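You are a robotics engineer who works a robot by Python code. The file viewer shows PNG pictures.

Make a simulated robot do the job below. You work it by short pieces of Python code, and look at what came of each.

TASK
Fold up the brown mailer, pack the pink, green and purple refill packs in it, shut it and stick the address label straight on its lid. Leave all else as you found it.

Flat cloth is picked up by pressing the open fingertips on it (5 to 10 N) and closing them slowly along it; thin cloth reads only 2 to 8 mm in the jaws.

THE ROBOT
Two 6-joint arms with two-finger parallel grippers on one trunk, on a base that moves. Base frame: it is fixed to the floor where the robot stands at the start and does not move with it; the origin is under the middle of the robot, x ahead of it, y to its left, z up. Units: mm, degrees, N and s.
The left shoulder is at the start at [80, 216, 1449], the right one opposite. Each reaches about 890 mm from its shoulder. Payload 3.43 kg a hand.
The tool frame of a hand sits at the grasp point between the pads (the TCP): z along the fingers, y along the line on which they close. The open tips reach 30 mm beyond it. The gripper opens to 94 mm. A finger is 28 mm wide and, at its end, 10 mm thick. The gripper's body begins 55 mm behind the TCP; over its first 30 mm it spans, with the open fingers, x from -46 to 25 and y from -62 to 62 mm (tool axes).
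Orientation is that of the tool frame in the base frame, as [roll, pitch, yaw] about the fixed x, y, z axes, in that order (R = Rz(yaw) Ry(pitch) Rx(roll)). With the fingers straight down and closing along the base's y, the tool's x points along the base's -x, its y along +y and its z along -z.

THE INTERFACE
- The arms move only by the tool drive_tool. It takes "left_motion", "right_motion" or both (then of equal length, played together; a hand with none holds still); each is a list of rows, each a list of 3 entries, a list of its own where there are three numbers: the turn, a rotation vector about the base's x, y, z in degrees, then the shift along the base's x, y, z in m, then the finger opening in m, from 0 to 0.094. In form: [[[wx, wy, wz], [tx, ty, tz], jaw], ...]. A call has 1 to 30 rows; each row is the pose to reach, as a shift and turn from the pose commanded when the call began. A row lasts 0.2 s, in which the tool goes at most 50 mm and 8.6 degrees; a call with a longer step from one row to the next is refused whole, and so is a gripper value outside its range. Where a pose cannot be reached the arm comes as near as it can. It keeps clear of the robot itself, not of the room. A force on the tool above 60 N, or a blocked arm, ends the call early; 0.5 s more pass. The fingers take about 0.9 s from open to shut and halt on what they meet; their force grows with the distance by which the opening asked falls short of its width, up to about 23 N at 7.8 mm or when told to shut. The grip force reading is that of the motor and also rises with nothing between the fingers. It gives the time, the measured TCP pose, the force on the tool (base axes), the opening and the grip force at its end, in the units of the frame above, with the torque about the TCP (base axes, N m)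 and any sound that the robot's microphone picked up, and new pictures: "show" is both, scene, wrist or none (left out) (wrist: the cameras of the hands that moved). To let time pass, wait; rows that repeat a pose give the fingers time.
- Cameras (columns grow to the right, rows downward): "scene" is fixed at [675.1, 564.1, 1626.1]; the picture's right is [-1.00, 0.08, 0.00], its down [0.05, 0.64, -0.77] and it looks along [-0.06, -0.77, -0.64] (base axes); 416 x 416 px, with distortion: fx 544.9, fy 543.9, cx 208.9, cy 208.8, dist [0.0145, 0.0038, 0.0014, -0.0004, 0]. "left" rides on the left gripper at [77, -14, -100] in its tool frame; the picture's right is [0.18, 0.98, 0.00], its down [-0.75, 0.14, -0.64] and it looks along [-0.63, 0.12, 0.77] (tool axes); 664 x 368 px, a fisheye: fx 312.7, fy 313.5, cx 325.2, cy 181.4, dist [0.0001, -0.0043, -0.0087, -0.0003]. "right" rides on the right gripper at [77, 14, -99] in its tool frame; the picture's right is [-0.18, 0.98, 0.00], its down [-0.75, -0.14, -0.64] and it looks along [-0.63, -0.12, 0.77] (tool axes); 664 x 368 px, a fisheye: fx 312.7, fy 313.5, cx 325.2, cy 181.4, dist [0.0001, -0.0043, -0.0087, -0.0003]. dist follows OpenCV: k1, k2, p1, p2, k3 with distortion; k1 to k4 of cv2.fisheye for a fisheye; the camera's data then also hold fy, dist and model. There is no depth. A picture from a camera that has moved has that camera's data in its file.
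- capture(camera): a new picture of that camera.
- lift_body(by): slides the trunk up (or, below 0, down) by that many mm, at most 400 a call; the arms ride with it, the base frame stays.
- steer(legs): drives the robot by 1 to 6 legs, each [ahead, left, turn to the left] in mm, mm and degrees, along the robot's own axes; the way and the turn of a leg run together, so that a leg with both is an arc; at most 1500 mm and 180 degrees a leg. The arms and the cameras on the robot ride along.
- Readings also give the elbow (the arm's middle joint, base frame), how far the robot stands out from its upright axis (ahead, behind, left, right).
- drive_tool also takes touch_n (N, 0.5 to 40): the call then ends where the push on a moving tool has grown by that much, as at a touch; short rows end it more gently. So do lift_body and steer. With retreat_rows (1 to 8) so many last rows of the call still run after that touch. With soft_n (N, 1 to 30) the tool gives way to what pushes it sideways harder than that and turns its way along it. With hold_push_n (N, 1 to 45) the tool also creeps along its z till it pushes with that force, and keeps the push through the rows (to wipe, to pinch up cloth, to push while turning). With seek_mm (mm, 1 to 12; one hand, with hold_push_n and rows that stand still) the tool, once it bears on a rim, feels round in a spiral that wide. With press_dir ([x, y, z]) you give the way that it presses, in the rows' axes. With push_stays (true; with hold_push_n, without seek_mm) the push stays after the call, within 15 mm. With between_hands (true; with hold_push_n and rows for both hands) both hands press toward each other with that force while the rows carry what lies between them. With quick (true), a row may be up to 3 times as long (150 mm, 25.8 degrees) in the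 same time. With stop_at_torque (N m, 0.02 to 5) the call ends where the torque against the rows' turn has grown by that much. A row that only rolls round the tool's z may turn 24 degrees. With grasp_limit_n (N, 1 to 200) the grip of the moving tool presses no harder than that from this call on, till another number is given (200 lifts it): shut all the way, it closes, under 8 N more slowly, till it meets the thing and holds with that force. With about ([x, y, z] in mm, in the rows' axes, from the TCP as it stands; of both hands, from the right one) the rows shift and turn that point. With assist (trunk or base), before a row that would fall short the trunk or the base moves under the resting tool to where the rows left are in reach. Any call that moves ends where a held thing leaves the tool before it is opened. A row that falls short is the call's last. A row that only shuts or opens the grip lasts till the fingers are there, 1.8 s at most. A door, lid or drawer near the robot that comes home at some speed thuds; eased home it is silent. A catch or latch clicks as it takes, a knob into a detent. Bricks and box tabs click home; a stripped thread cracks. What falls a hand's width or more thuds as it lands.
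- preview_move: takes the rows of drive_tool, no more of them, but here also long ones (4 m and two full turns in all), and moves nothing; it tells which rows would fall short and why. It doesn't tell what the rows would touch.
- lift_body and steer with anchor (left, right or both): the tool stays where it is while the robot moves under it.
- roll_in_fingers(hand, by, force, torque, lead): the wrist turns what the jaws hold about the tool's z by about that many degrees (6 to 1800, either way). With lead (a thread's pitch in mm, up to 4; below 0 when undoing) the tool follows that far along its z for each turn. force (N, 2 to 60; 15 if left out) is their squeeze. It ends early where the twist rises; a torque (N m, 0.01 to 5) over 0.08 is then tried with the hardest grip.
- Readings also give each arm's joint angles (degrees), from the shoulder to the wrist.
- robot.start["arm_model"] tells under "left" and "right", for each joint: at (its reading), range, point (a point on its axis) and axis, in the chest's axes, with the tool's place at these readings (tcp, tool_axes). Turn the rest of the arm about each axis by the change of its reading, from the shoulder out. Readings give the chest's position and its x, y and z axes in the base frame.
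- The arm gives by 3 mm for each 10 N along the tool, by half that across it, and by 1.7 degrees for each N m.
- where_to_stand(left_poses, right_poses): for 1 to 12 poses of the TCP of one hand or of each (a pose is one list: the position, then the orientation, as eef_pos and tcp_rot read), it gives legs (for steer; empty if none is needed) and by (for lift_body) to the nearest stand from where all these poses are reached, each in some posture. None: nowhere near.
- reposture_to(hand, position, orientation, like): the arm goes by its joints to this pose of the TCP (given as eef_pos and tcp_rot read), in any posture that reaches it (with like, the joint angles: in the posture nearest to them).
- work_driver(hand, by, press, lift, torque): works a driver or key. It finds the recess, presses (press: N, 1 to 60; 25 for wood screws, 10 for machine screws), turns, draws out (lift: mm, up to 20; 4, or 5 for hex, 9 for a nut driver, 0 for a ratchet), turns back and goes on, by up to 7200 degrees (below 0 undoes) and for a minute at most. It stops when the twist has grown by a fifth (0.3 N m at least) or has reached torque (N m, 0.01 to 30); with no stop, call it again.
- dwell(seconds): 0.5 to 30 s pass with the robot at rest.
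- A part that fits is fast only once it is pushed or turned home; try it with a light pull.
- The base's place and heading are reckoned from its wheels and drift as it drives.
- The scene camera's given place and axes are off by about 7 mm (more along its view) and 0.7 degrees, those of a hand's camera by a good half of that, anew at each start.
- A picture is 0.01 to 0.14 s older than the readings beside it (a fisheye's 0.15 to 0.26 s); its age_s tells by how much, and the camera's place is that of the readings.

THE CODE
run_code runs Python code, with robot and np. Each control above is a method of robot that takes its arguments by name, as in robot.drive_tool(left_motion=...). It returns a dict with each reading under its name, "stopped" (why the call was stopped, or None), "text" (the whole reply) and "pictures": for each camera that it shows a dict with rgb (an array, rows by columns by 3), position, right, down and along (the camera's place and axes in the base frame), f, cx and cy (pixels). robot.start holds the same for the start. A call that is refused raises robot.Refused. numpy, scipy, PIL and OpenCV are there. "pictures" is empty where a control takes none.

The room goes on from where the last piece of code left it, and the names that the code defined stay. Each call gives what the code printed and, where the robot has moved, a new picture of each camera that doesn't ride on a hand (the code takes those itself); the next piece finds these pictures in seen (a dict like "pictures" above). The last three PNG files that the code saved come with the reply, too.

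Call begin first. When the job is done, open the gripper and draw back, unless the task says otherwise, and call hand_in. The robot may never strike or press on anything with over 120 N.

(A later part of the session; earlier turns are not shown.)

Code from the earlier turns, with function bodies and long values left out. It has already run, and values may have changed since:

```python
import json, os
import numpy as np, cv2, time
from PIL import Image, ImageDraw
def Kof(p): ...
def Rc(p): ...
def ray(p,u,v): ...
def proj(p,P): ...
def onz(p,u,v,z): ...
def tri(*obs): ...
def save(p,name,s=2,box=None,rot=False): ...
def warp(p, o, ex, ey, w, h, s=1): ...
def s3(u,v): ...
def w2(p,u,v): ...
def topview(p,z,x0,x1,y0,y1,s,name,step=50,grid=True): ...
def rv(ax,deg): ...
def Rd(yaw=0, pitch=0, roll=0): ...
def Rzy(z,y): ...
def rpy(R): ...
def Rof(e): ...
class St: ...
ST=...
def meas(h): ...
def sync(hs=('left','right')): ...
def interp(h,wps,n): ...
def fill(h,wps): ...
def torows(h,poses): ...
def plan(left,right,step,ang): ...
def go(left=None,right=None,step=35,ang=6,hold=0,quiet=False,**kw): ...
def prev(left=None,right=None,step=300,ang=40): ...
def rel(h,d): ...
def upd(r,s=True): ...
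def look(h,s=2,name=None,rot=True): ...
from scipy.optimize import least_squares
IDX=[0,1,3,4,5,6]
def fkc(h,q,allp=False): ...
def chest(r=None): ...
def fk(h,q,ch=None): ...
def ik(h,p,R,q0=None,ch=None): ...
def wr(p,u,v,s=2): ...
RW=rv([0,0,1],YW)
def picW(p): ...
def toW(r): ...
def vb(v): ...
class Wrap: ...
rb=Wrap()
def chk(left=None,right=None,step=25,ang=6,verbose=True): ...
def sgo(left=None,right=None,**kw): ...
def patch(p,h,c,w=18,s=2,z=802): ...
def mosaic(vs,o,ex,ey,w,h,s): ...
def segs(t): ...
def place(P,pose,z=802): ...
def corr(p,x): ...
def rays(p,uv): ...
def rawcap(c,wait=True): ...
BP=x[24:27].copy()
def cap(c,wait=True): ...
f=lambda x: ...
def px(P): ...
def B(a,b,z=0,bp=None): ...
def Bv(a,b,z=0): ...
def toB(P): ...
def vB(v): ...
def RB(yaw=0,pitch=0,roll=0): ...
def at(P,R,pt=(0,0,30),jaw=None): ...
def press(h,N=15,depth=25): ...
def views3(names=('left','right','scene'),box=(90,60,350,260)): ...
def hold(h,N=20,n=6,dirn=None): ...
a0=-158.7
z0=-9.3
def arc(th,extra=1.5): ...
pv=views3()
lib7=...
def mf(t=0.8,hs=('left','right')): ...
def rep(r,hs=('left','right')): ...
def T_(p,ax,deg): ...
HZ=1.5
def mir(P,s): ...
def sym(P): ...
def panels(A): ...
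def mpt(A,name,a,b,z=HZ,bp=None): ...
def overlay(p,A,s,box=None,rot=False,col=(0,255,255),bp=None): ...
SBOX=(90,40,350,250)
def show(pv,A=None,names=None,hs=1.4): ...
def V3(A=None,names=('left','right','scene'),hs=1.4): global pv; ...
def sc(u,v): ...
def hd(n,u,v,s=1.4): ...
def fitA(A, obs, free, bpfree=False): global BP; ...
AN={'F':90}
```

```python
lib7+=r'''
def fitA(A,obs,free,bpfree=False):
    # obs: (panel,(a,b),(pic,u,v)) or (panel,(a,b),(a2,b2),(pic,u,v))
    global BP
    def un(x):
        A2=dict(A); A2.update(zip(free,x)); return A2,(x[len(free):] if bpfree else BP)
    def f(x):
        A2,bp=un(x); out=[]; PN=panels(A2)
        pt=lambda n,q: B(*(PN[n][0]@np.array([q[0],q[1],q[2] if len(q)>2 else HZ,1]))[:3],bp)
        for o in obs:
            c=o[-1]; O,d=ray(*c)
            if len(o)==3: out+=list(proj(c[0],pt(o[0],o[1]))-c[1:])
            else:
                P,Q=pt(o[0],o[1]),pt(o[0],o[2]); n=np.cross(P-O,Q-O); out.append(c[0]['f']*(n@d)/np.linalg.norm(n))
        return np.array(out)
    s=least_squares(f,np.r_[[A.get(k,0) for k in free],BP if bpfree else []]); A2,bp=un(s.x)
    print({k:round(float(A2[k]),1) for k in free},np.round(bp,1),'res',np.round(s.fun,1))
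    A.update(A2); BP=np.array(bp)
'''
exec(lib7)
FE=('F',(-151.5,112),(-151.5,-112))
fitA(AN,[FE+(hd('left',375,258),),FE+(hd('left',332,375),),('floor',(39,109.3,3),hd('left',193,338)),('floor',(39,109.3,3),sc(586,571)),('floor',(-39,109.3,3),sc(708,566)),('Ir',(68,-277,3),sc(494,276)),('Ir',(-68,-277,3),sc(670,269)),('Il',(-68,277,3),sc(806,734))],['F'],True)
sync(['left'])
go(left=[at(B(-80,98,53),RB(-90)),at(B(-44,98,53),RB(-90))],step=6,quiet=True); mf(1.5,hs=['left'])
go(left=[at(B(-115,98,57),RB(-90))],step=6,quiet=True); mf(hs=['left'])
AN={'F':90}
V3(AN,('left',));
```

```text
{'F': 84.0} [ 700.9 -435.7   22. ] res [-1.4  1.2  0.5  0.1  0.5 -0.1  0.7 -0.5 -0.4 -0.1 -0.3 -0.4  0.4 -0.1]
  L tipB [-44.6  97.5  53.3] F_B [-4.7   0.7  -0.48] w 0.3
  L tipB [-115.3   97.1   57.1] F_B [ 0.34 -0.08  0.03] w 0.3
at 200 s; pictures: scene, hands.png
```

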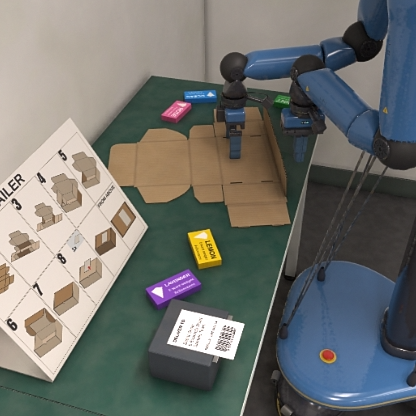

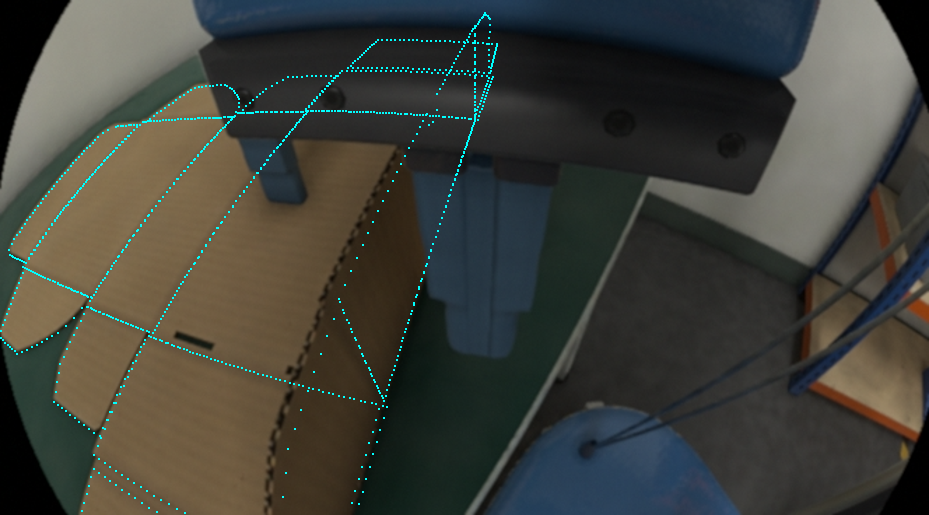

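```python
lib8=r'''
from matplotlib.path import Path as MPath
''' if False else ''
lib8+=r'''
def sdbox(P,lo,hi):
    lo=np.array(lo,float); hi=np.array(hi,float); q=np.abs(P-(lo+hi)/2)-(hi-lo)/2
    return np.linalg.norm(np.maximum(q,0),axis=1)+np.minimum(q.max(1),0)
def sdcap(P,a,b,r):
    a=np.array(a,float); d=np.array(b,float)-a; t=np.clip((P-a)@d/max(d@d,1e-9),0,1); return np.linalg.norm(P-a-t[:,None]*d,axis=1)-r
def handparts(h,w):
    s=-1 if h=='left' else 1; y=w/2; Y=max(50,y+15)
    return {'f+':[('b',(-14,y,-3),(14,y+10,30)),('b',(-15,y,-55),(15,y+15,-3))],'f-':[('b',(-14,-y-10,-3),(14,-y,30)),('b',(-15,-y-15,-55),(15,-y,-3))],
     'body':[('b',(-31,-50,-110),(25,50,-55)),('b',(-18,-Y,-75),(18,Y,-55)),('b',(-46,-22,-98),(-30,22,-60))],
     'wrist':[('c',(0,0,-130),(0,0,-190),37),('c',(0,0,-205),(0,0,-205),43)],
     'cam':[('c',(85,14*s,-110),(85,14*s,-110),23),('c',(35,0,-140),(80,14*s,-118),10)]}
def handdist(h,pose,P,elbow=None):
    p,R,w=pose; Q=(P-p)@R; out={}
    for n,L in handparts(h,w).items(): out[n]=min((sdbox(Q,*g[1:]) if g[0]=='b' else sdcap(Q,*g[1:])).min() for g in L)
    if elbow is not None: out['arm']=sdcap(P,p-R[:,2]*205,elbow,45).min()
    return out
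def handpts(h,pose,elbow=None):
    p,R,w=pose; pts=[]
    dirs=np.array([(i,j,k) for i in (-1,0,1) for j in (-1,0,1) for k in (-1,0,1) if (i,j,k)!=(0,0,0)],float); dirs/=np.linalg.norm(dirs,axis=1)[:,None]
    for L in handparts(h,w).values():
        for g in L:
            if g[0]=='b': pts.append(np.stack(np.meshgrid(*[np.linspace(a,b,max(2,int((b-a)/12)+1)) for a,b in zip(g[1],g[2])]),-1).reshape(-1,3))
            else: pts+= [c+dirs*g[3] for c in np.linspace(g[1],g[2],4)]
    P=np.vstack(pts)@R.T+p
    if elbow is not None: P=np.vstack([P]+[c+dirs*45 for c in np.linspace(p-R[:,2]*205,elbow,10)])
    return P
_pp={}
def panelpts(A,bp=None):
    out={}
    for n,(M,P) in panels(A).items():
        if n not in _pp:
            P=np.array(P,np.float32); g=np.stack(np.meshgrid(np.arange(P[:,0].min(),P[:,0].max(),5),np.arange(P[:,1].min(),P[:,1].max(),5)),-1).reshape(-1,2)
            g=g[[cv2.pointPolygonTest(P,(float(a),float(b)),False)>0 for a,b in g]]
            e=np.vstack([np.linspace(a,b,int(np.linalg.norm(a-b)/3)+2) for a,b in zip(P,np.roll(P,1,0))]); g=np.vstack([g,e]); _pp[n]=np.c_[g,np.full(len(g),HZ),np.ones(len(g))]
        Q=(_pp[n]@M.T)[:,:3]; bp_=BP if bp is None else bp
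        out[n]=Q@rv([0,0,1],bp_[2]).T+[bp_[0],bp_[1],800]
    return out
def boxpts(c,size,yaw):
    g=np.stack(np.meshgrid(*[np.linspace(-s/2,s/2,int(s/8)+2) for s in size]),-1).reshape(-1,3); return g@rv([0,0,1],yaw).T+c
OBS={'pink':boxpts([972,-605,813],(55,104,26),-7),'blue':boxpts([935,-718,813],(104,55,26),20),'green':boxpts([648,-760,813],(104,55,26),-5),'yellow':boxpts([705,-58,813],(55,104,26),30),'purple':boxpts([745,75,813],(104,55,26),50),'printer':boxpts([630,215,845],(130,140,90),0),
 'card':np.array([(845+t*0.47*300,v,800+t*0.88*300) for t in np.linspace(0,1,30) for v in np.linspace(-93,340,40)]+[(1040-t*55,-93,800+t*264) for t in np.linspace(0,1,30)]),
 'wall':np.array([(1120,v,z) for v in range(-850,0,15) for z in range(800,1300,15)],float)}
def clear(h,pose,A=None,other=None,q0=None,lim=25,ch=None,tag=''):
    pose=(pose[0],pose[1],ST.jaw[h] if len(pose)<3 or pose[2] is None else pose[2])
    q,e=ik(h,pose[0],pose[1],q0,ch); el=fk(h,q,ch)[2][3]; s=[]
    S_=dict(OBS)
    if A is not None: S_.update(panelpts(A))
    if other is not None:
        o='left' if h=='right' else 'right'; other=(other[0],other[1],ST.jaw[o] if len(other)<3 or other[2] is None else other[2])
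        qo,_=ik(o,other[0],other[1],None,ch); S_['OTHER']=handpts(o,other,fk(o,qo,ch)[2][3])
    for n,P in S_.items():
        for k,d in handdist(h,pose,P,el).items():
            if n not in OBS and n!='OTHER': d-=1.5
            if d<(lim if (k[0]!='f' or n in OBS or n=='OTHER') else 6): s.append(f'{k}/{n}:{d:.0f}')
    print(tag,h[0],'q',np.round(q[IDX]).astype(int),'IKERR %.0f'%e if e>1 else '','zmin %.0f'%(handpts(h,pose)[:,2].min()-800),' '.join(s))
    return q
def chs(dz=0,du=0):
    c,C=chest(); return (c+[du,0,dz],C)
'''
open('lib8.py','w').write(lib8); exec(lib8)
def lidC(t1,t2,r=136): 
    t1,t2=np.radians([t1,t1+t2]); return 73.5+78.5*np.cos(t1)+r*np.cos(t2), 1.5+78.5*np.sin(t1)+r*np.sin(t2)
HP=at(B(-15,-55,3),RB(0,15),jaw=94)
for dz in (-60,):
  q=[0,30,0,40,0,-70,20]
  for t1,t2,rl in [(0,0,0),(6,16,-5),(20,27,-20),(30,29,-30),(45,29,-40),(60,29,-45),(75,29,-45)]:
    a,z=lidC(t1,t2); R=RB(0,0,rl)
    q=clear('left',at(B(a,122,z-1.5),R,(14,0,30),0),dict(F=92,B=t1,L=t2),HP,q,ch=chs(dz),tag=str((t1,t2)))
    clear('right',HP,dict(F=92,B=t1,L=t2),ch=chs(dz))
print(ST.r['chest position'])
```

```text
(0, 0) l q [ -1  35  48   0 -83  23]  zmin 0 f-/L:6 f+/Dl:3 f-/Dl:0
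 r q [-23 -11 109   0 -83   1]  zmin -1 f+/floor:-2 f-/floor:-2 body/F:8 body/Fr:11 f-/Sr:2
(6, 16) l q [  0  30  68   5 -95  22]  zmin 58 f-/L:6 f+/Dl:3 f-/Dl:0
 r q [-23 -11 109   0 -83   1]  zmin -1 f+/floor:-2 f-/floor:-2 body/F:8 body/Fr:11 f-/Sr:2
(20, 27) l q [   5   22   90   20 -105   23]  zmin 123 f+/Dl:2 f-/Dl:2
 r q [-23 -11 109   0 -83   1]  zmin -1 f+/floor:-2 f-/floor:-2 body/F:8 body/Fr:11 f-/Sr:2
(30, 29) l q [   9   16  100   31 -107   25]  zmin 151 f+/Dl:2 f-/Dl:2
 r q [-23 -11 109   0 -83   1]  zmin -1 f+/floor:-2 f-/floor:-2 body/F:8 body/Fr:11 f-/Sr:2
(45, 29) l q [  12    9  111   42 -108   28]  zmin 180 f+/Dl:0 f-/Dl:2
 r q [-23 -11 109   0 -83   1]  zmin -1 f+/floor:-2 f-/floor:-2 body/F:8 body/Fr:11 f-/Sr:2
(60, 29) l q [  13    2  122   47 -108   30]  zmin 197 f+/Dl:-1 f-/Dl:2
 r q [-23 -11 109   0 -83   1]  zmin -1 f+/floor:-2 f-/floor:-2 body/F:8 body/Fr:11 f-/Sr:2
(75, 29) l q [  12   -6  131   47 -108   32]  zmin 201 f+/Dl:-2 f-/Dl:2
 r q [-23 -11 109   0 -83   1]  zmin -1 f+/floor:-2 f-/floor:-2 body/F:8 body/Fr:11 f-/Sr:2
[ 307.04 -413.11 1445.6 ]
at 200 s; pictures: none, as the robot has not moved
```

```python
SYNC=True
sync()
sgo(left=[at(B(-115,110,110),RB(-90)),at(B(0,200,120),RB(-20))],right=[at(B(30,-55,40),RB()),at(B(0,10,40),RB())],quiet=True,ang=8)
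r=rb.lift_body(by=-35); upd(r)
AN={'F':92}
sgo(right=[at(B(0,10,12),RB())],left=[at(B(290,135,60),RB()),at(B(312,122,25),RB())],quiet=True)
sgo(right=[at(B(0,10,6),RB())],left=[at(B(312,122,10),RB())],quiet=True)
go(left=[at(B(312,122,-6),RB())],step=1.5,touch_n=2.5,quiet=True)
hold('right',22,8); mf()
V3(AN);
```

```text
L p [ 623.4 -250.3  914.7] tipB [ -2.3 200.8  84.7] F_B [0.4 0.4 0.1] w 0.3 g 16.4 q [ -13  -17    0  125    0 -108   15]
 R p [ 696.  -428.1  831.9] tipB [-1.6  8.9  1.9] F_B [-3.3 -2.  18.1] w 94.1 g 0.1 q [-33   2   0  92   0 -94  11]
 L p [ 943.4 -205.2  829.9] tipB [311.1 122.6  -0.1] F_B [0.  0.2 0.5] w 0.3 g 16.9 q [ -1  39   0  35   0 -74  23]
 STOPPED: stopped in row 9 (left hand): the force on the tool changed by as much as was asked; the commanded pose now li
 R p [ 697.8 -426.5  831.6] tipB [0.6 9.7 1.6] F_B [-2.6 -2.9 23.2] w 94.1 g 0.0 q [-33   2   0  92   0 -94  11]
 | right_still pressing with: 22
  L tipB [310.4 122.8   0.4] F_B [ 0.07 -0.09  0.26] w 0.3
  R tipB [0.6 9.7 1.6] F_B [-4.   -2.53 23.11] w 94.1
at 213 s; pictures: scene, hands.png, scene.png
```

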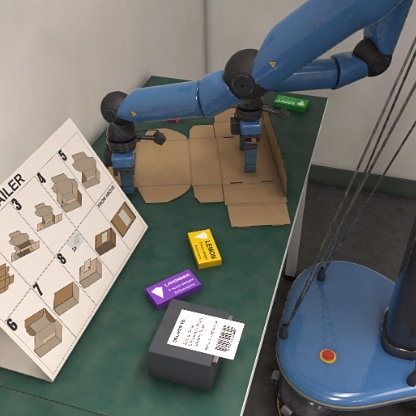

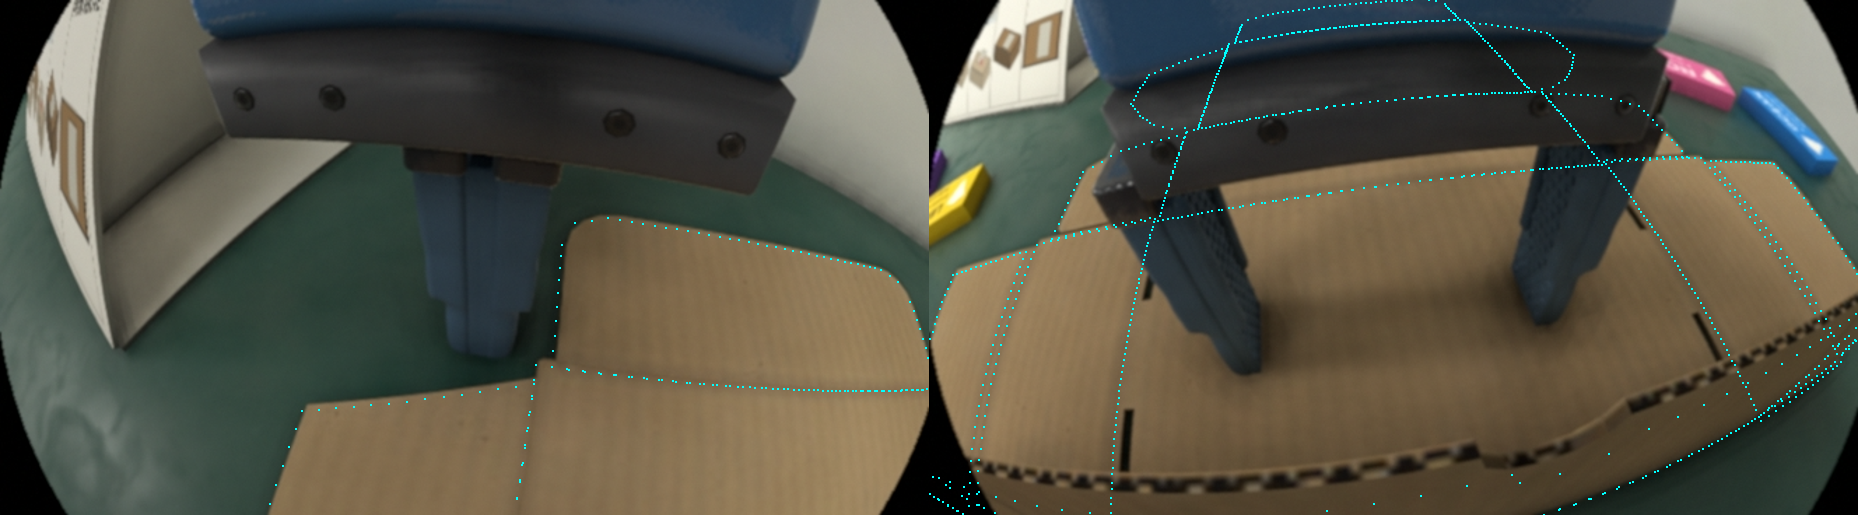

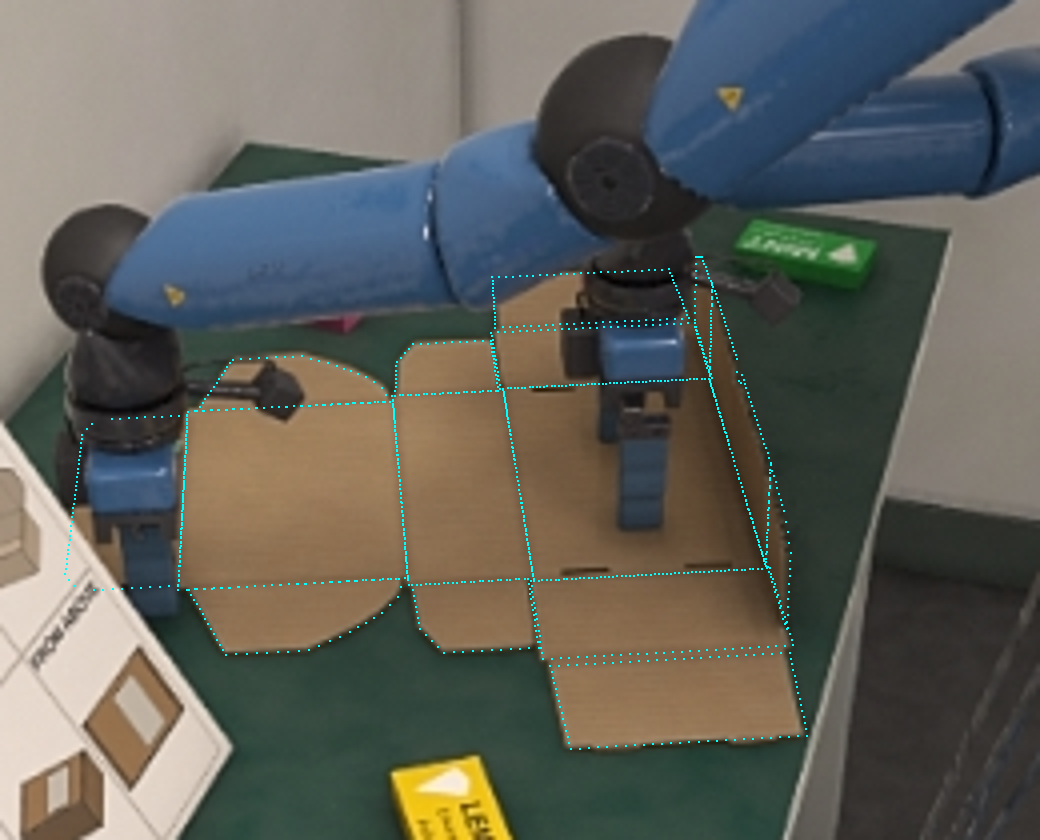

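```python
SYNC=False; sync(['left'])
for a in (304,301.5,300,298.5,297):
    go(left=[at(B(a,119,-0.6),RB())],step=2,quiet=True); r=mf(0.6,hs=['left'])
    if vB(RW.T@np.array(r['left_mean force']))[0]>4: break
print(a); V3(AN,('left',),2);
```

```text
L tipB [305.9 119.6  -0.1] F_B [-1.89  0.14  2.  ] w 0.3
  L tipB [304.  120.3   0.1] F_B [ 0.42 -0.21 -0.01] w 0.3
  L tipB [302.8 118.9   0.5] F_B [2.54 0.02 2.39] w 0.3
  L tipB [302.6 120.    0.4] F_B [3.35 0.16 0.54] w 0.3
  L tipB [302.4 119.9   0.4] F_B [4.86 1.63 2.43] w 0.3
297
at 220 s; pictures: scene, hands.png
```

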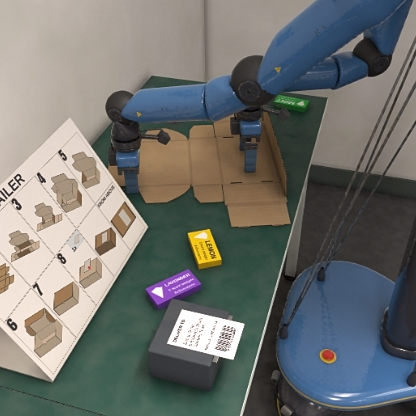

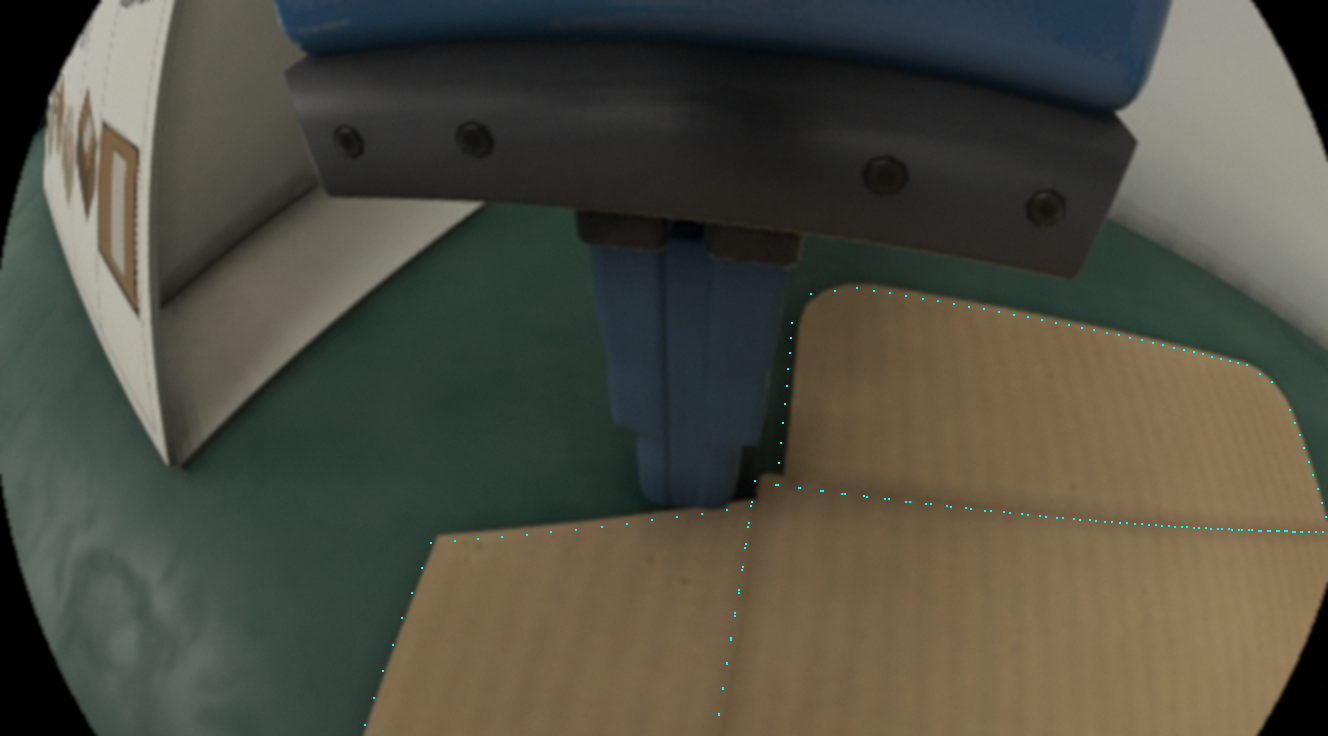

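```python
def lidP(t1,t2,rl,off=-5):
    a,z=lidC(t1,t2,137); return at(B(a+off,109,z-1.5-0.6),RB(0,0,rl),(14,-10,30))
go(left=[lidP(0,1,0,-6),lidP(0.5,3,0,-6),lidP(1,6,-2,-5.5)],step=4,quiet=True); mf(hs=['left'])
go(left=[lidP(3,10,-6),lidP(6,14,-10)],step=5,quiet=True); mf(hs=['left'])
AN.update(B=6,L=14); V3(AN,('left','scene'));
```

```text
L tipB [299.7 118.7  17.4] F_B [ 5.04  2.   -0.39] w 0.3
  L tipB [294.2 120.   51.3] F_B [ 5.89 -0.48  0.62] w 0.3
at 226 s; pictures: scene, hands.png, scene.png
```

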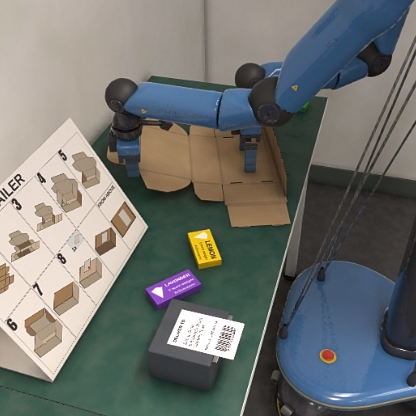

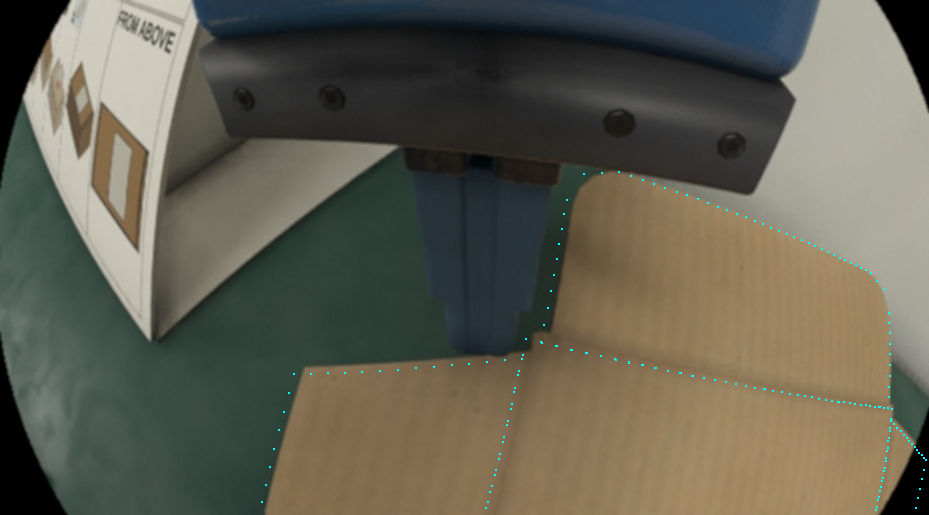

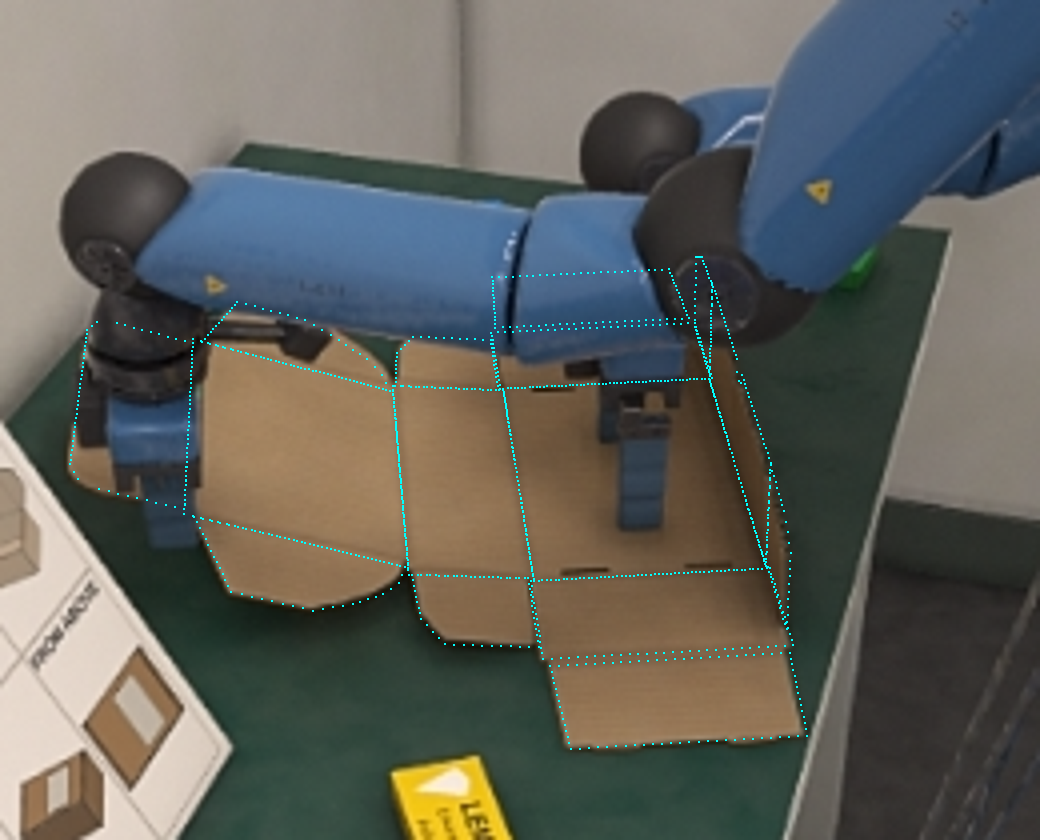

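```python
go(left=[lidP(12,18,-18,-4.5),lidP(17,20,-23,-4.5),lidP(22,22,-27,-4.5)],step=6,ang=3,quiet=True); mf(hs=['left'])
go(left=[lidP(28,23,-31,-4.5),lidP(34,23,-35,-4.5),lidP(40,23,-38,-4.5)],step=6,ang=3,quiet=True); mf(hs=['left'])
AN.update(B=40,L=23); V3(AN,('left','scene'));
```

```text
L tipB [256.8 118.2 119.3] F_B [4.35 4.24 1.49] w 0.3
  L tipB [206.5 116.6 166.5] F_B [ 1.8   0.46 -0.19] w 0.3
at 234 s; pictures: scene, hands.png, scene.png
```

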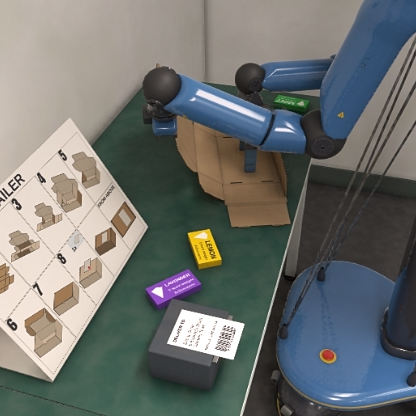

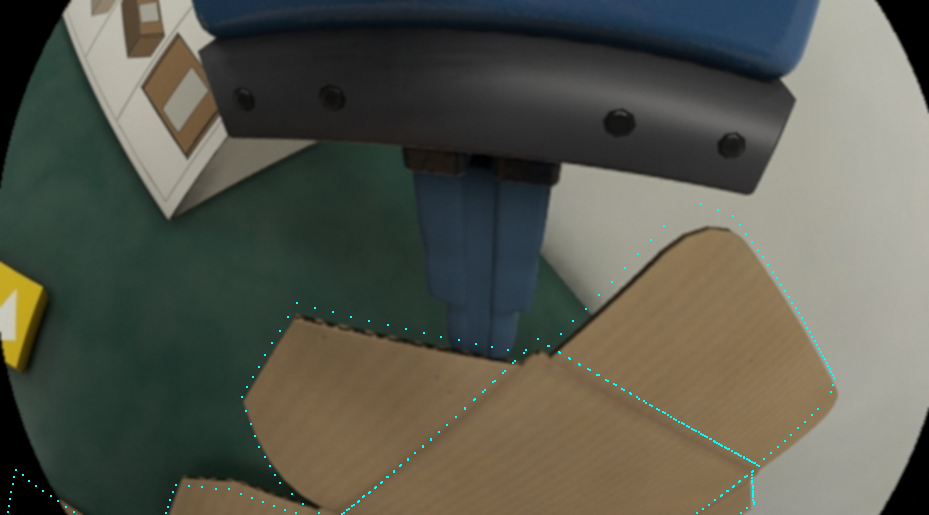

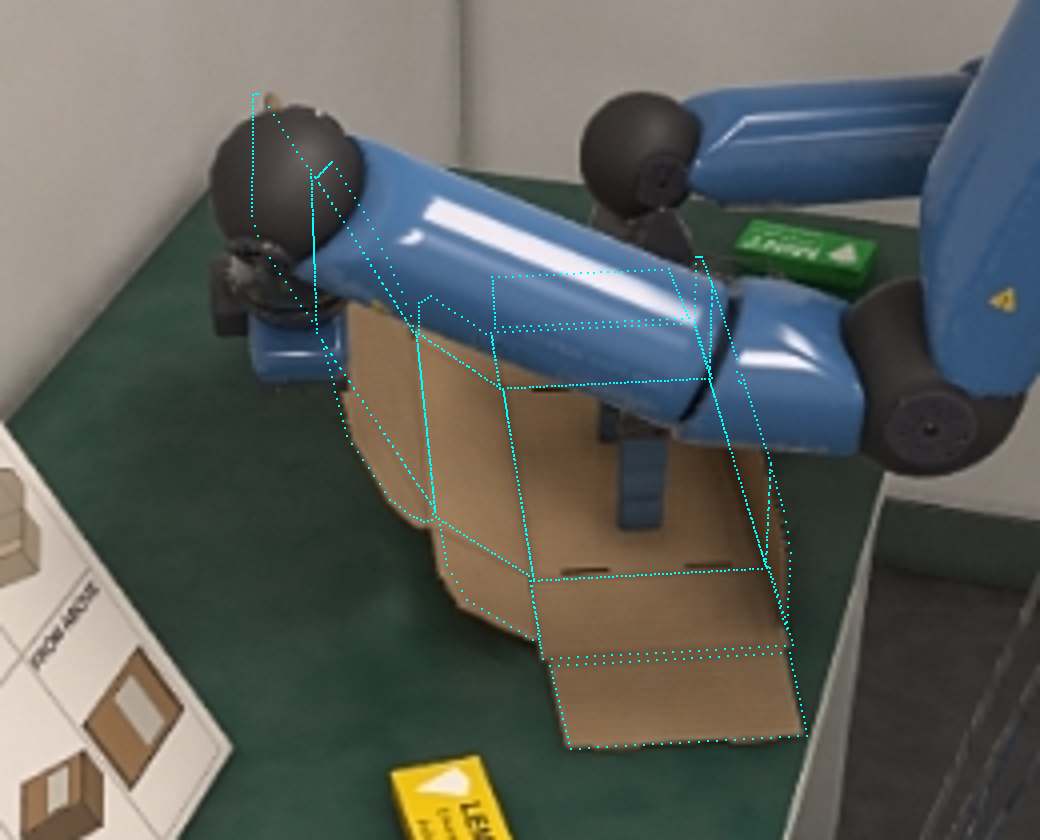

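```python
go(left=[lidP(46,22,-40,-3.5),lidP(52,22,-42,-3),lidP(58,22,-44,-3),lidP(63,22,-45,-3)],step=6,ang=3,quiet=True); mf(hs=['left'])
print(lidC(63,22,137))
R=RB(0,0,-45)
def cp(a,b,z,R=R): return at(B(a,b,z),R,(14,0,30))
for w in [cp(104,114,190),cp(96,110,170),cp(90,100,145),cp(84,90,120)]:
    clear('left',w,dict(F=92,B=70,L=20),ST.cmd['right'])
go(left=[cp(104,114,190),cp(96,110,170)],step=5,quiet=True); mf(hs=['left'])
AN.update(B=68,L=22); V3(AN,('left','scene'));
```

```text
L tipB [132.3 115.6 197.1] F_B [ 1.66  0.16 -0.05] w 0.3
(np.float64(121.0785909859836), np.float64(207.92268578735602))
 l q [  12   -2  118   45 -101   26]  zmin 183 f-/L:3 f+/Dl:2 f-/Dl:2
 l q [ 11  -4 117  44 -98  24]  zmin 163 f+/L:4 f-/L:-3 f+/Dl:-7 f-/Dl:-7
 l q [  9  -6 114  44 -94  22]  zmin 138 f+/L:-4 f-/L:-6 body/T:23 f+/Dl:-8 f-/Dl:-9 body/Dl:1
 l q [  7  -7 110  43 -89  20]  zmin 113 f+/L:-6 f-/L:-6 body/L:8 body/T:14 f+/Dl:-7 f-/Dl:-8 body/Dl:-23 wrist/Dl:16
  L tipB [110.5 110.2 168. ] F_B [ 1.69 -0.29 -0.05] w 0.3
at 242 s; pictures: scene, hands.png, scene.png
```

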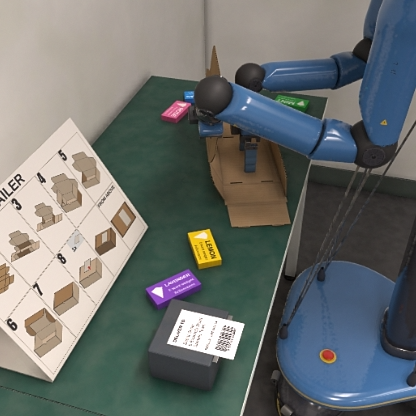

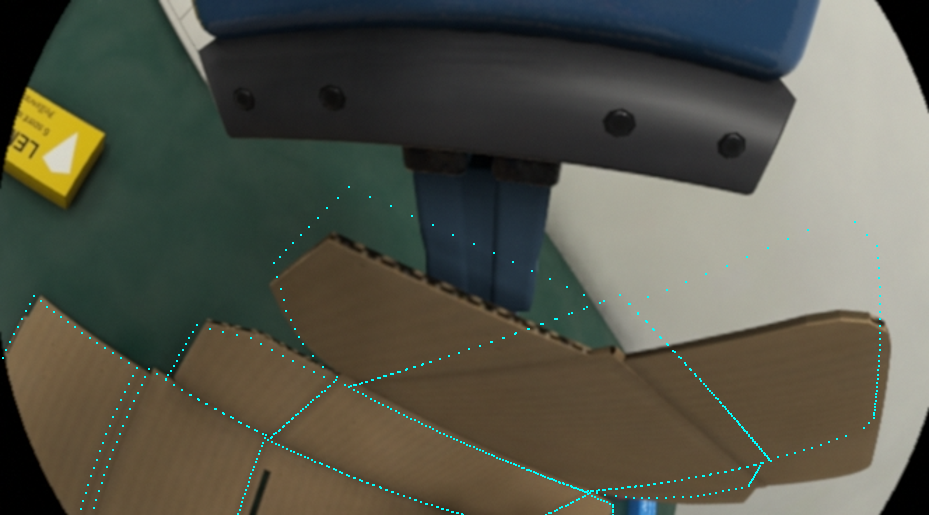

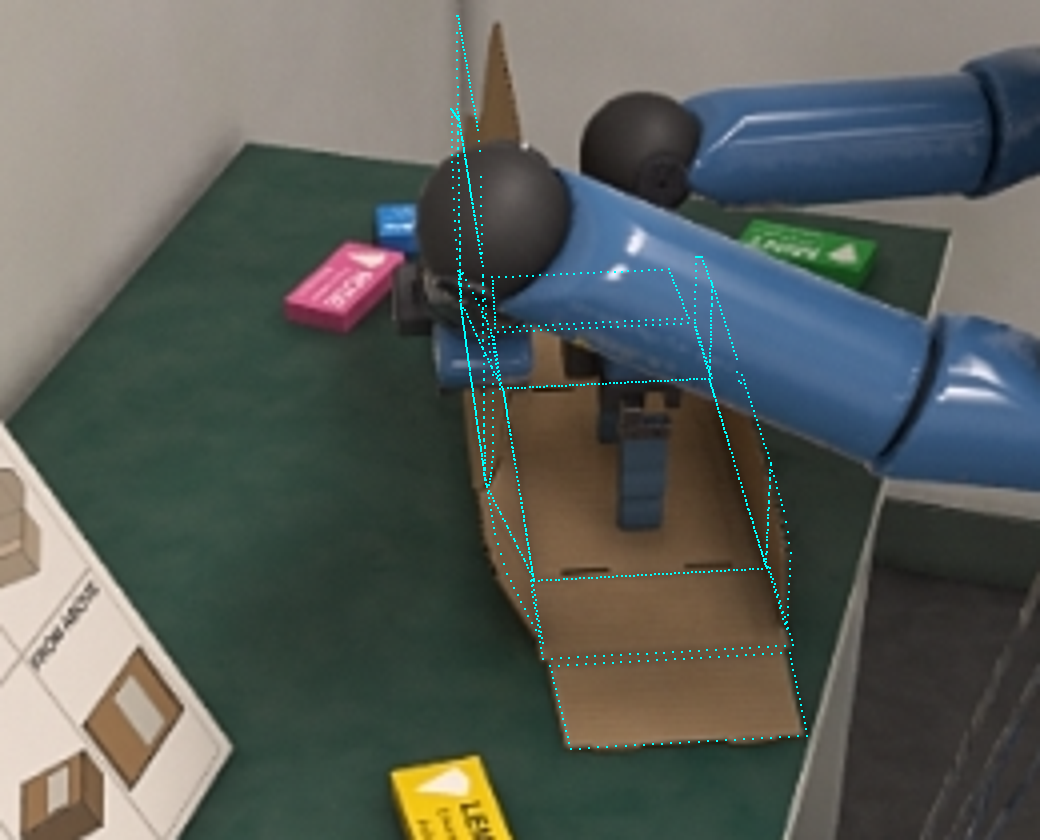

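```python
def wallP(th,r,b,R,jaw=0,hinge=73.5,sgn=1,gap=0):
    # put the fingertip's corner that is nearest the wall on the wall's outer face
    t=np.radians(th); d=Bv(sgn*np.cos(t),0,np.sin(t)); n=Bv(-sgn*np.sin(t),0,np.cos(t))  # n: inner normal
    C=B(hinge,b,1.5)+d*r-n*(1.5+gap)
    cs=np.array([(x,y,30) for x in (-13,13) for y in (-9-jaw/2,9+jaw/2)]); k=np.argmax(cs@R.T@n)
    tip=R@np.array([0,0,30]); off=((R@cs[k]-tip)@n)
    return (C-n*off-tip,R,jaw)
HP=at(B(0,-178,3),RB(90,30),(14,0,30),94)
for th in (70,100,128): clear('right',HP,dict(F=92,B=th,L=3),tag=f'H{th}')
for yw,rl in [(-25,-50),(-35,-50),(-45,-45)]:
    for th in (70,90,110,128):
        clear('left',wallP(th,62,85,RB(yw,0,rl)),dict(F=92,B=th,L=3),HP,tag=str((yw,rl,th)))
```

```text
H70 r q [  10   12   75   26 -103 -119]  zmin 3 f+/Sr:0 f-/Sr:0
H100 r q [  10   12   75   26 -103 -119]  zmin 3 f-/Br:-1 f+/Sr:0 f-/Sr:0
H128 r q [  10   12   75   26 -103 -119]  zmin 3 f-/Br:-6 body/Dr:-2 f+/Sr:0 f-/Sr:0
(-25, -50, 70) l q [  9   7  79  49 -97 -10]  zmin 46 f+/B:4 f-/B:-1 f-/L:-1 body/L:9 f-/Dl:-0 body/Dl:-14 wrist/Dl:4
(-25, -50, 90) l q [  8   4  86  49 -98  -8]  zmin 56 f+/B:2 f-/B:-0 f-/L:3 body/L:22 body/Dl:10 cam/Dl:16
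(-25, -50, 110) l q [  7   0  90  50 -98  -6]  zmin 56 f+/B:-1 f-/B:-1 f-/L:2 cam/Dl:17
(-25, -50, 128) l q [  6  -3  92  50 -97  -7]  zmin 51 f+/B:1 f-/B:2 f-/L:4
(-35, -50, 70) l q [   8   13   73   47 -103  -17]  zmin 46 f+/B:5 f-/B:-1 f-/L:2 body/L:8 f-/Dl:2 body/Dl:-8 wrist/Dl:16 cam/Dl:24
(-35, -50, 90) l q [   7    9   80   48 -104  -14]  zmin 56 f+/B:3 f-/B:-1 f-/L:4 body/Dl:16 cam/Dl:17
(-35, -50, 110) l q [   6    5   85   48 -104  -13]  zmin 56 f+/B:0 f-/B:-1 f-/L:2
(-35, -50, 128) l q [   5    2   87   48 -103  -13]  zmin 50 f+/B:-0 f-/B:1 f-/L:3
(-45, -45, 70) l q [   4   16   71   41 -107  -22]  zmin 47 f-/B:0 f-/L:3 body/L:0 f-/Dl:3 body/Dl:-8 wrist/Dl:21 cam/Dl:13
(-45, -45, 90) l q [   3   12   78   42 -108  -20]  zmin 56 f+/B:5 f-/B:1 f-/L:4 body/L:23 body/Dl:18 cam/Dl:17
(-45, -45, 110) l q [   2    8   83   42 -109  -18]  zmin 57 f+/B:2 f-/B:0 f-/L:3
(-45, -45, 128) l q [   1    5   86   42 -107  -17]  zmin 49 f+/B:-0 f-/B:0 f-/L:1
at 242 s; pictures: none, as the robot has not moved
```

```python
HP=at(B(-12,-184,3),RB(90,33),(14,0,30),76)
for th in (90,110,128): clear('right',HP,dict(F=92,B=th,L=3),tag=f'H{th}')
def cpt(a,b,z,R):
    w=wallP(90,z-1.5,b,R,hinge=a-1.5); return w
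W=[cpt(93,108,160,RB(-20,0,-48)),cpt(88,100,130,RB(-33,0,-50)),cpt(82,92,98,RB(-35,0,-50)),cpt(78,86,64,RB(-35,0,-50))]
for w,A_ in zip(W,[dict(B=71,L=21),dict(B=77,L=15),dict(B=84,L=8),dict(B=87,L=3)]): clear('left',w,dict(F=92,**A_),ST.cmd['right'])
go(left=W[:2],step=6,ang=3,quiet=True); mf(hs=['left'])
go(left=W[2:],step=6,ang=3,quiet=True); mf()
AN.update(B=87,L=3); V3(AN,('left','scene'));
```

```text
H90 r q [  12   12   74   28 -104 -122]  zmin 3 f+/Fr:5 f+/Sr:0 f-/Sr:0
H110 r q [  12   12   74   28 -104 -122]  zmin 3 f+/Fr:5 body/Dr:22 f+/Sr:0 f-/Sr:0
H128 r q [  12   12   74   28 -104 -122]  zmin 3 f+/Fr:5 f-/Br:-4 body/Dr:8 f+/Sr:0 f-/Sr:0
 l q [  12    4  104   51 -109    7]  zmin 153 f+/L:5 f-/L:-1 f+/Dl:-2 f-/Dl:-4 body/Dl:24
 l q [  10    9   91   51 -112   -5]  zmin 122 f+/L:1 f-/L:-2 f+/Dl:1 f-/Dl:-2 body/Dl:19
 l q [   8    9   85   49 -109  -11]  zmin 90 f+/L:2 f-/L:-1 f+/Dl:4 f-/Dl:4 body/Dl:15 cam/Dl:24
 l q [   7    9   79   48 -104  -15]  zmin 56 f+/B:3 f-/B:-1 f-/L:3 body/L:24 body/Dl:12 cam/Dl:18
  L tipB [103.3 102.7 131. ] F_B [1.93 2.19 2.99] w 0.3
  L tipB [94.1 85.6 62.9] F_B [2.47 0.98 1.19] w 0.3
  R tipB [0.8 9.8 1.6] F_B [-3.66 -2.39 22.17] w 94.1
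at 250 s; pictures: scene, hands.png, scene.png
```

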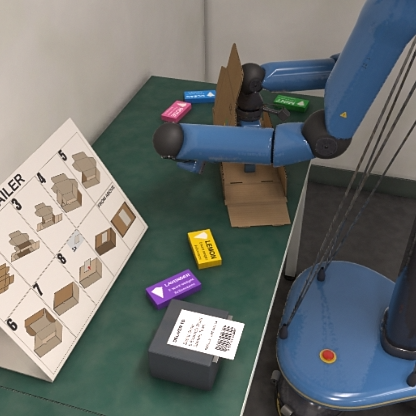

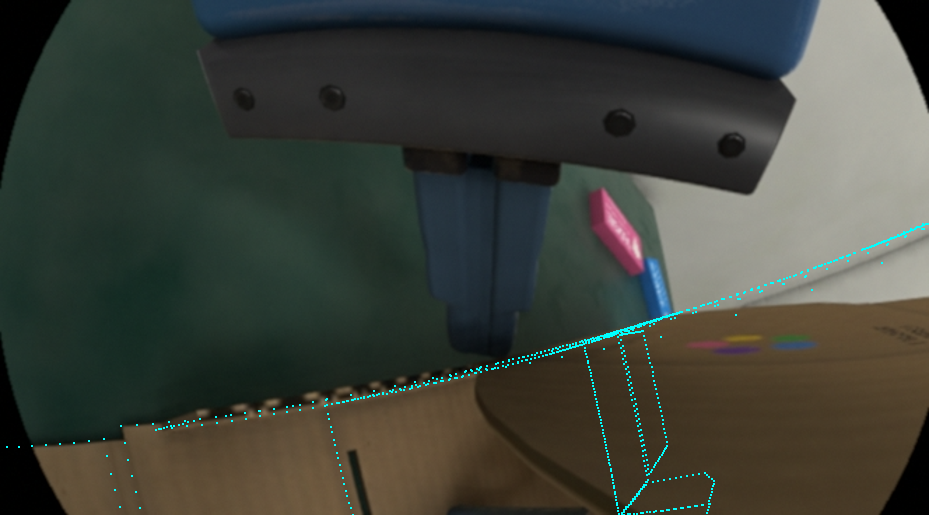

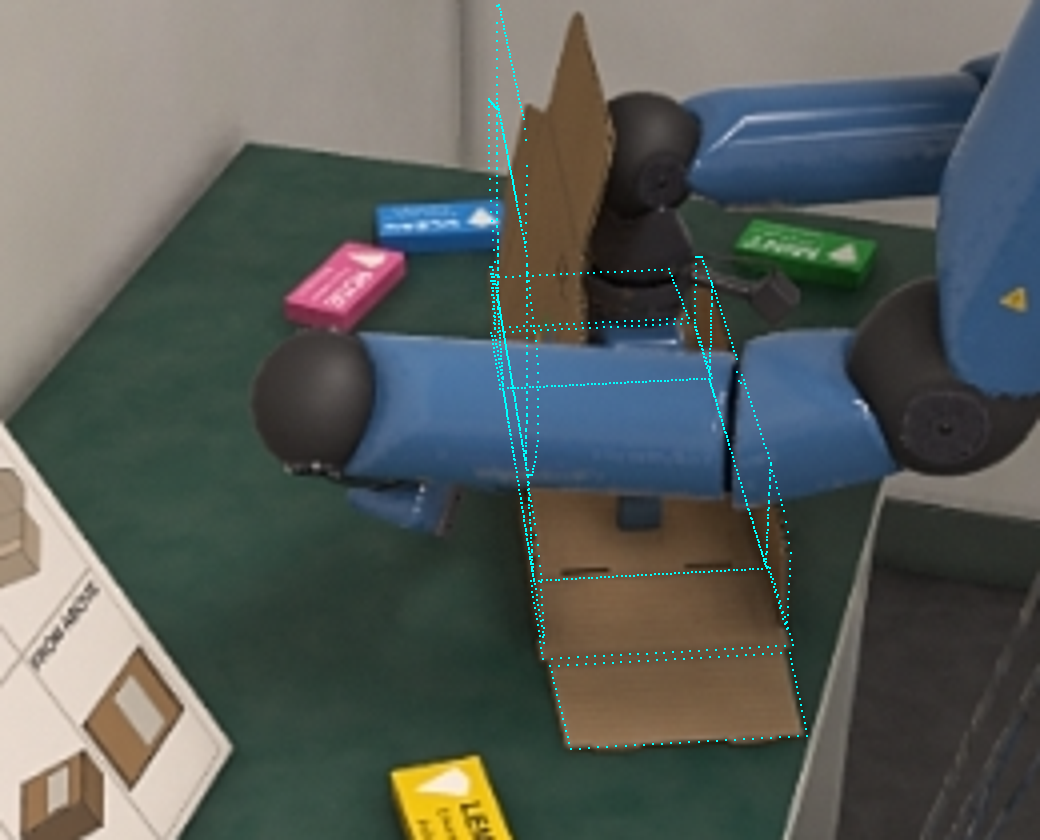

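```python
Rw=RB(-35,0,-50)
go(left=[at(B(125,95,60),Rw),at(B(160,150,60),RB(-45,0,-55)),at(B(165,200,70),RB(-45,0,-55))],step=6,ang=3,quiet=True); mf()
AN.update(B=55,L=12); V3(AN,('left','scene'));
```

```text
L tipB [164.9 194.2  67. ] F_B [-0.1  -0.14 -0.21] w 0.3
  R tipB [0.9 9.9 1.6] F_B [-3.11 -2.19 22.13] w 94.1
at 257 s; pictures: scene, hands.png, scene.png
```

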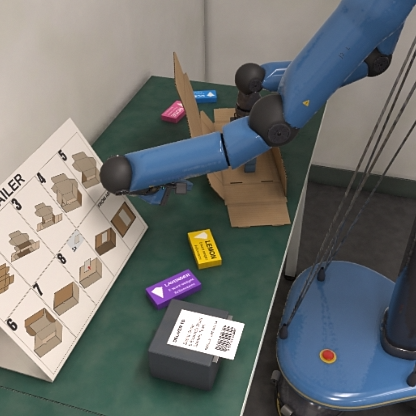

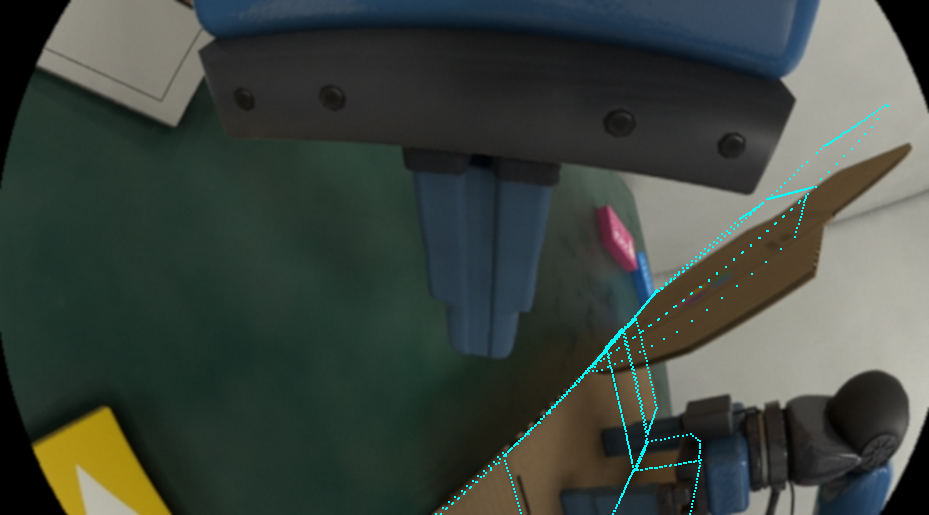

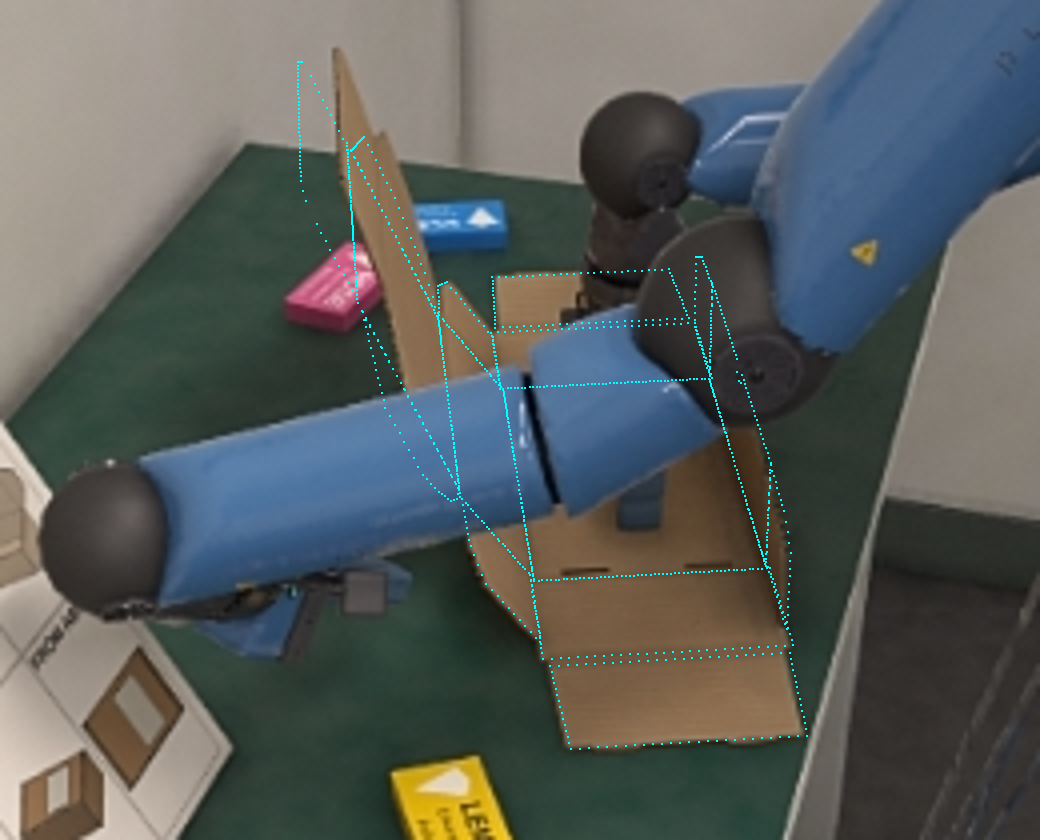

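```python
SYNC=True; sync()
AN.update(B=55,L=18)
clear('left',ST.cmd['left'],AN,ST.cmd['right'],lim=60)
Rw=RB(-35,0,-50)
W=[at(B(150,140,58),Rw),wallP(55,62,85,Rw,gap=8)]
for w in W: clear('left',w,AN,ST.cmd['right'],lim=30)
sgo(left=[at(B(152,160,62),Rw)],right=[at(B(0,10,18),RB()),at(B(-46,15,18),RB())],step=15,quiet=True)
clear('right',at(B(-46,15,3),RB()),dict(F=92,B=127,L=-27))
sgo(right=[at(B(-46,15,6),RB())],quiet=True); hold('right',22,8)
AN.update(B=55,L=18); V3(AN,('left','scene'));
```

```text
l q [  21   28   49   41 -115  -40]  zmin 59 body/card:32 wrist/card:43 arm/card:41
 l q [  16   18   66   45 -107  -24]  zmin 50 body/Dl:8
 l q [   8   17   64   46 -100  -21]  zmin 30 f-/L:5 body/L:10 f-/Dl:5 body/Dl:-8 wrist/Dl:19 cam/Dl:23
 r q [-36  -5 100   0 -95  14]  zmin 3 f+/floor:0 f-/floor:0 body/F:7 body/L:13 wrist/L:9 arm/L:11 wrist/T:-4 arm/T:-6
 R p [ 653.5 -438.4  832.6] tipB [-44.7  15.2   2.6] F_B [-3.6  0.3 21.6] w 94.0 g 0.1 q [-36  -5   0 100   0 -94  14]
 | right_still pressing with: 22
at 262 s; pictures: scene, hands.png, scene.png
```

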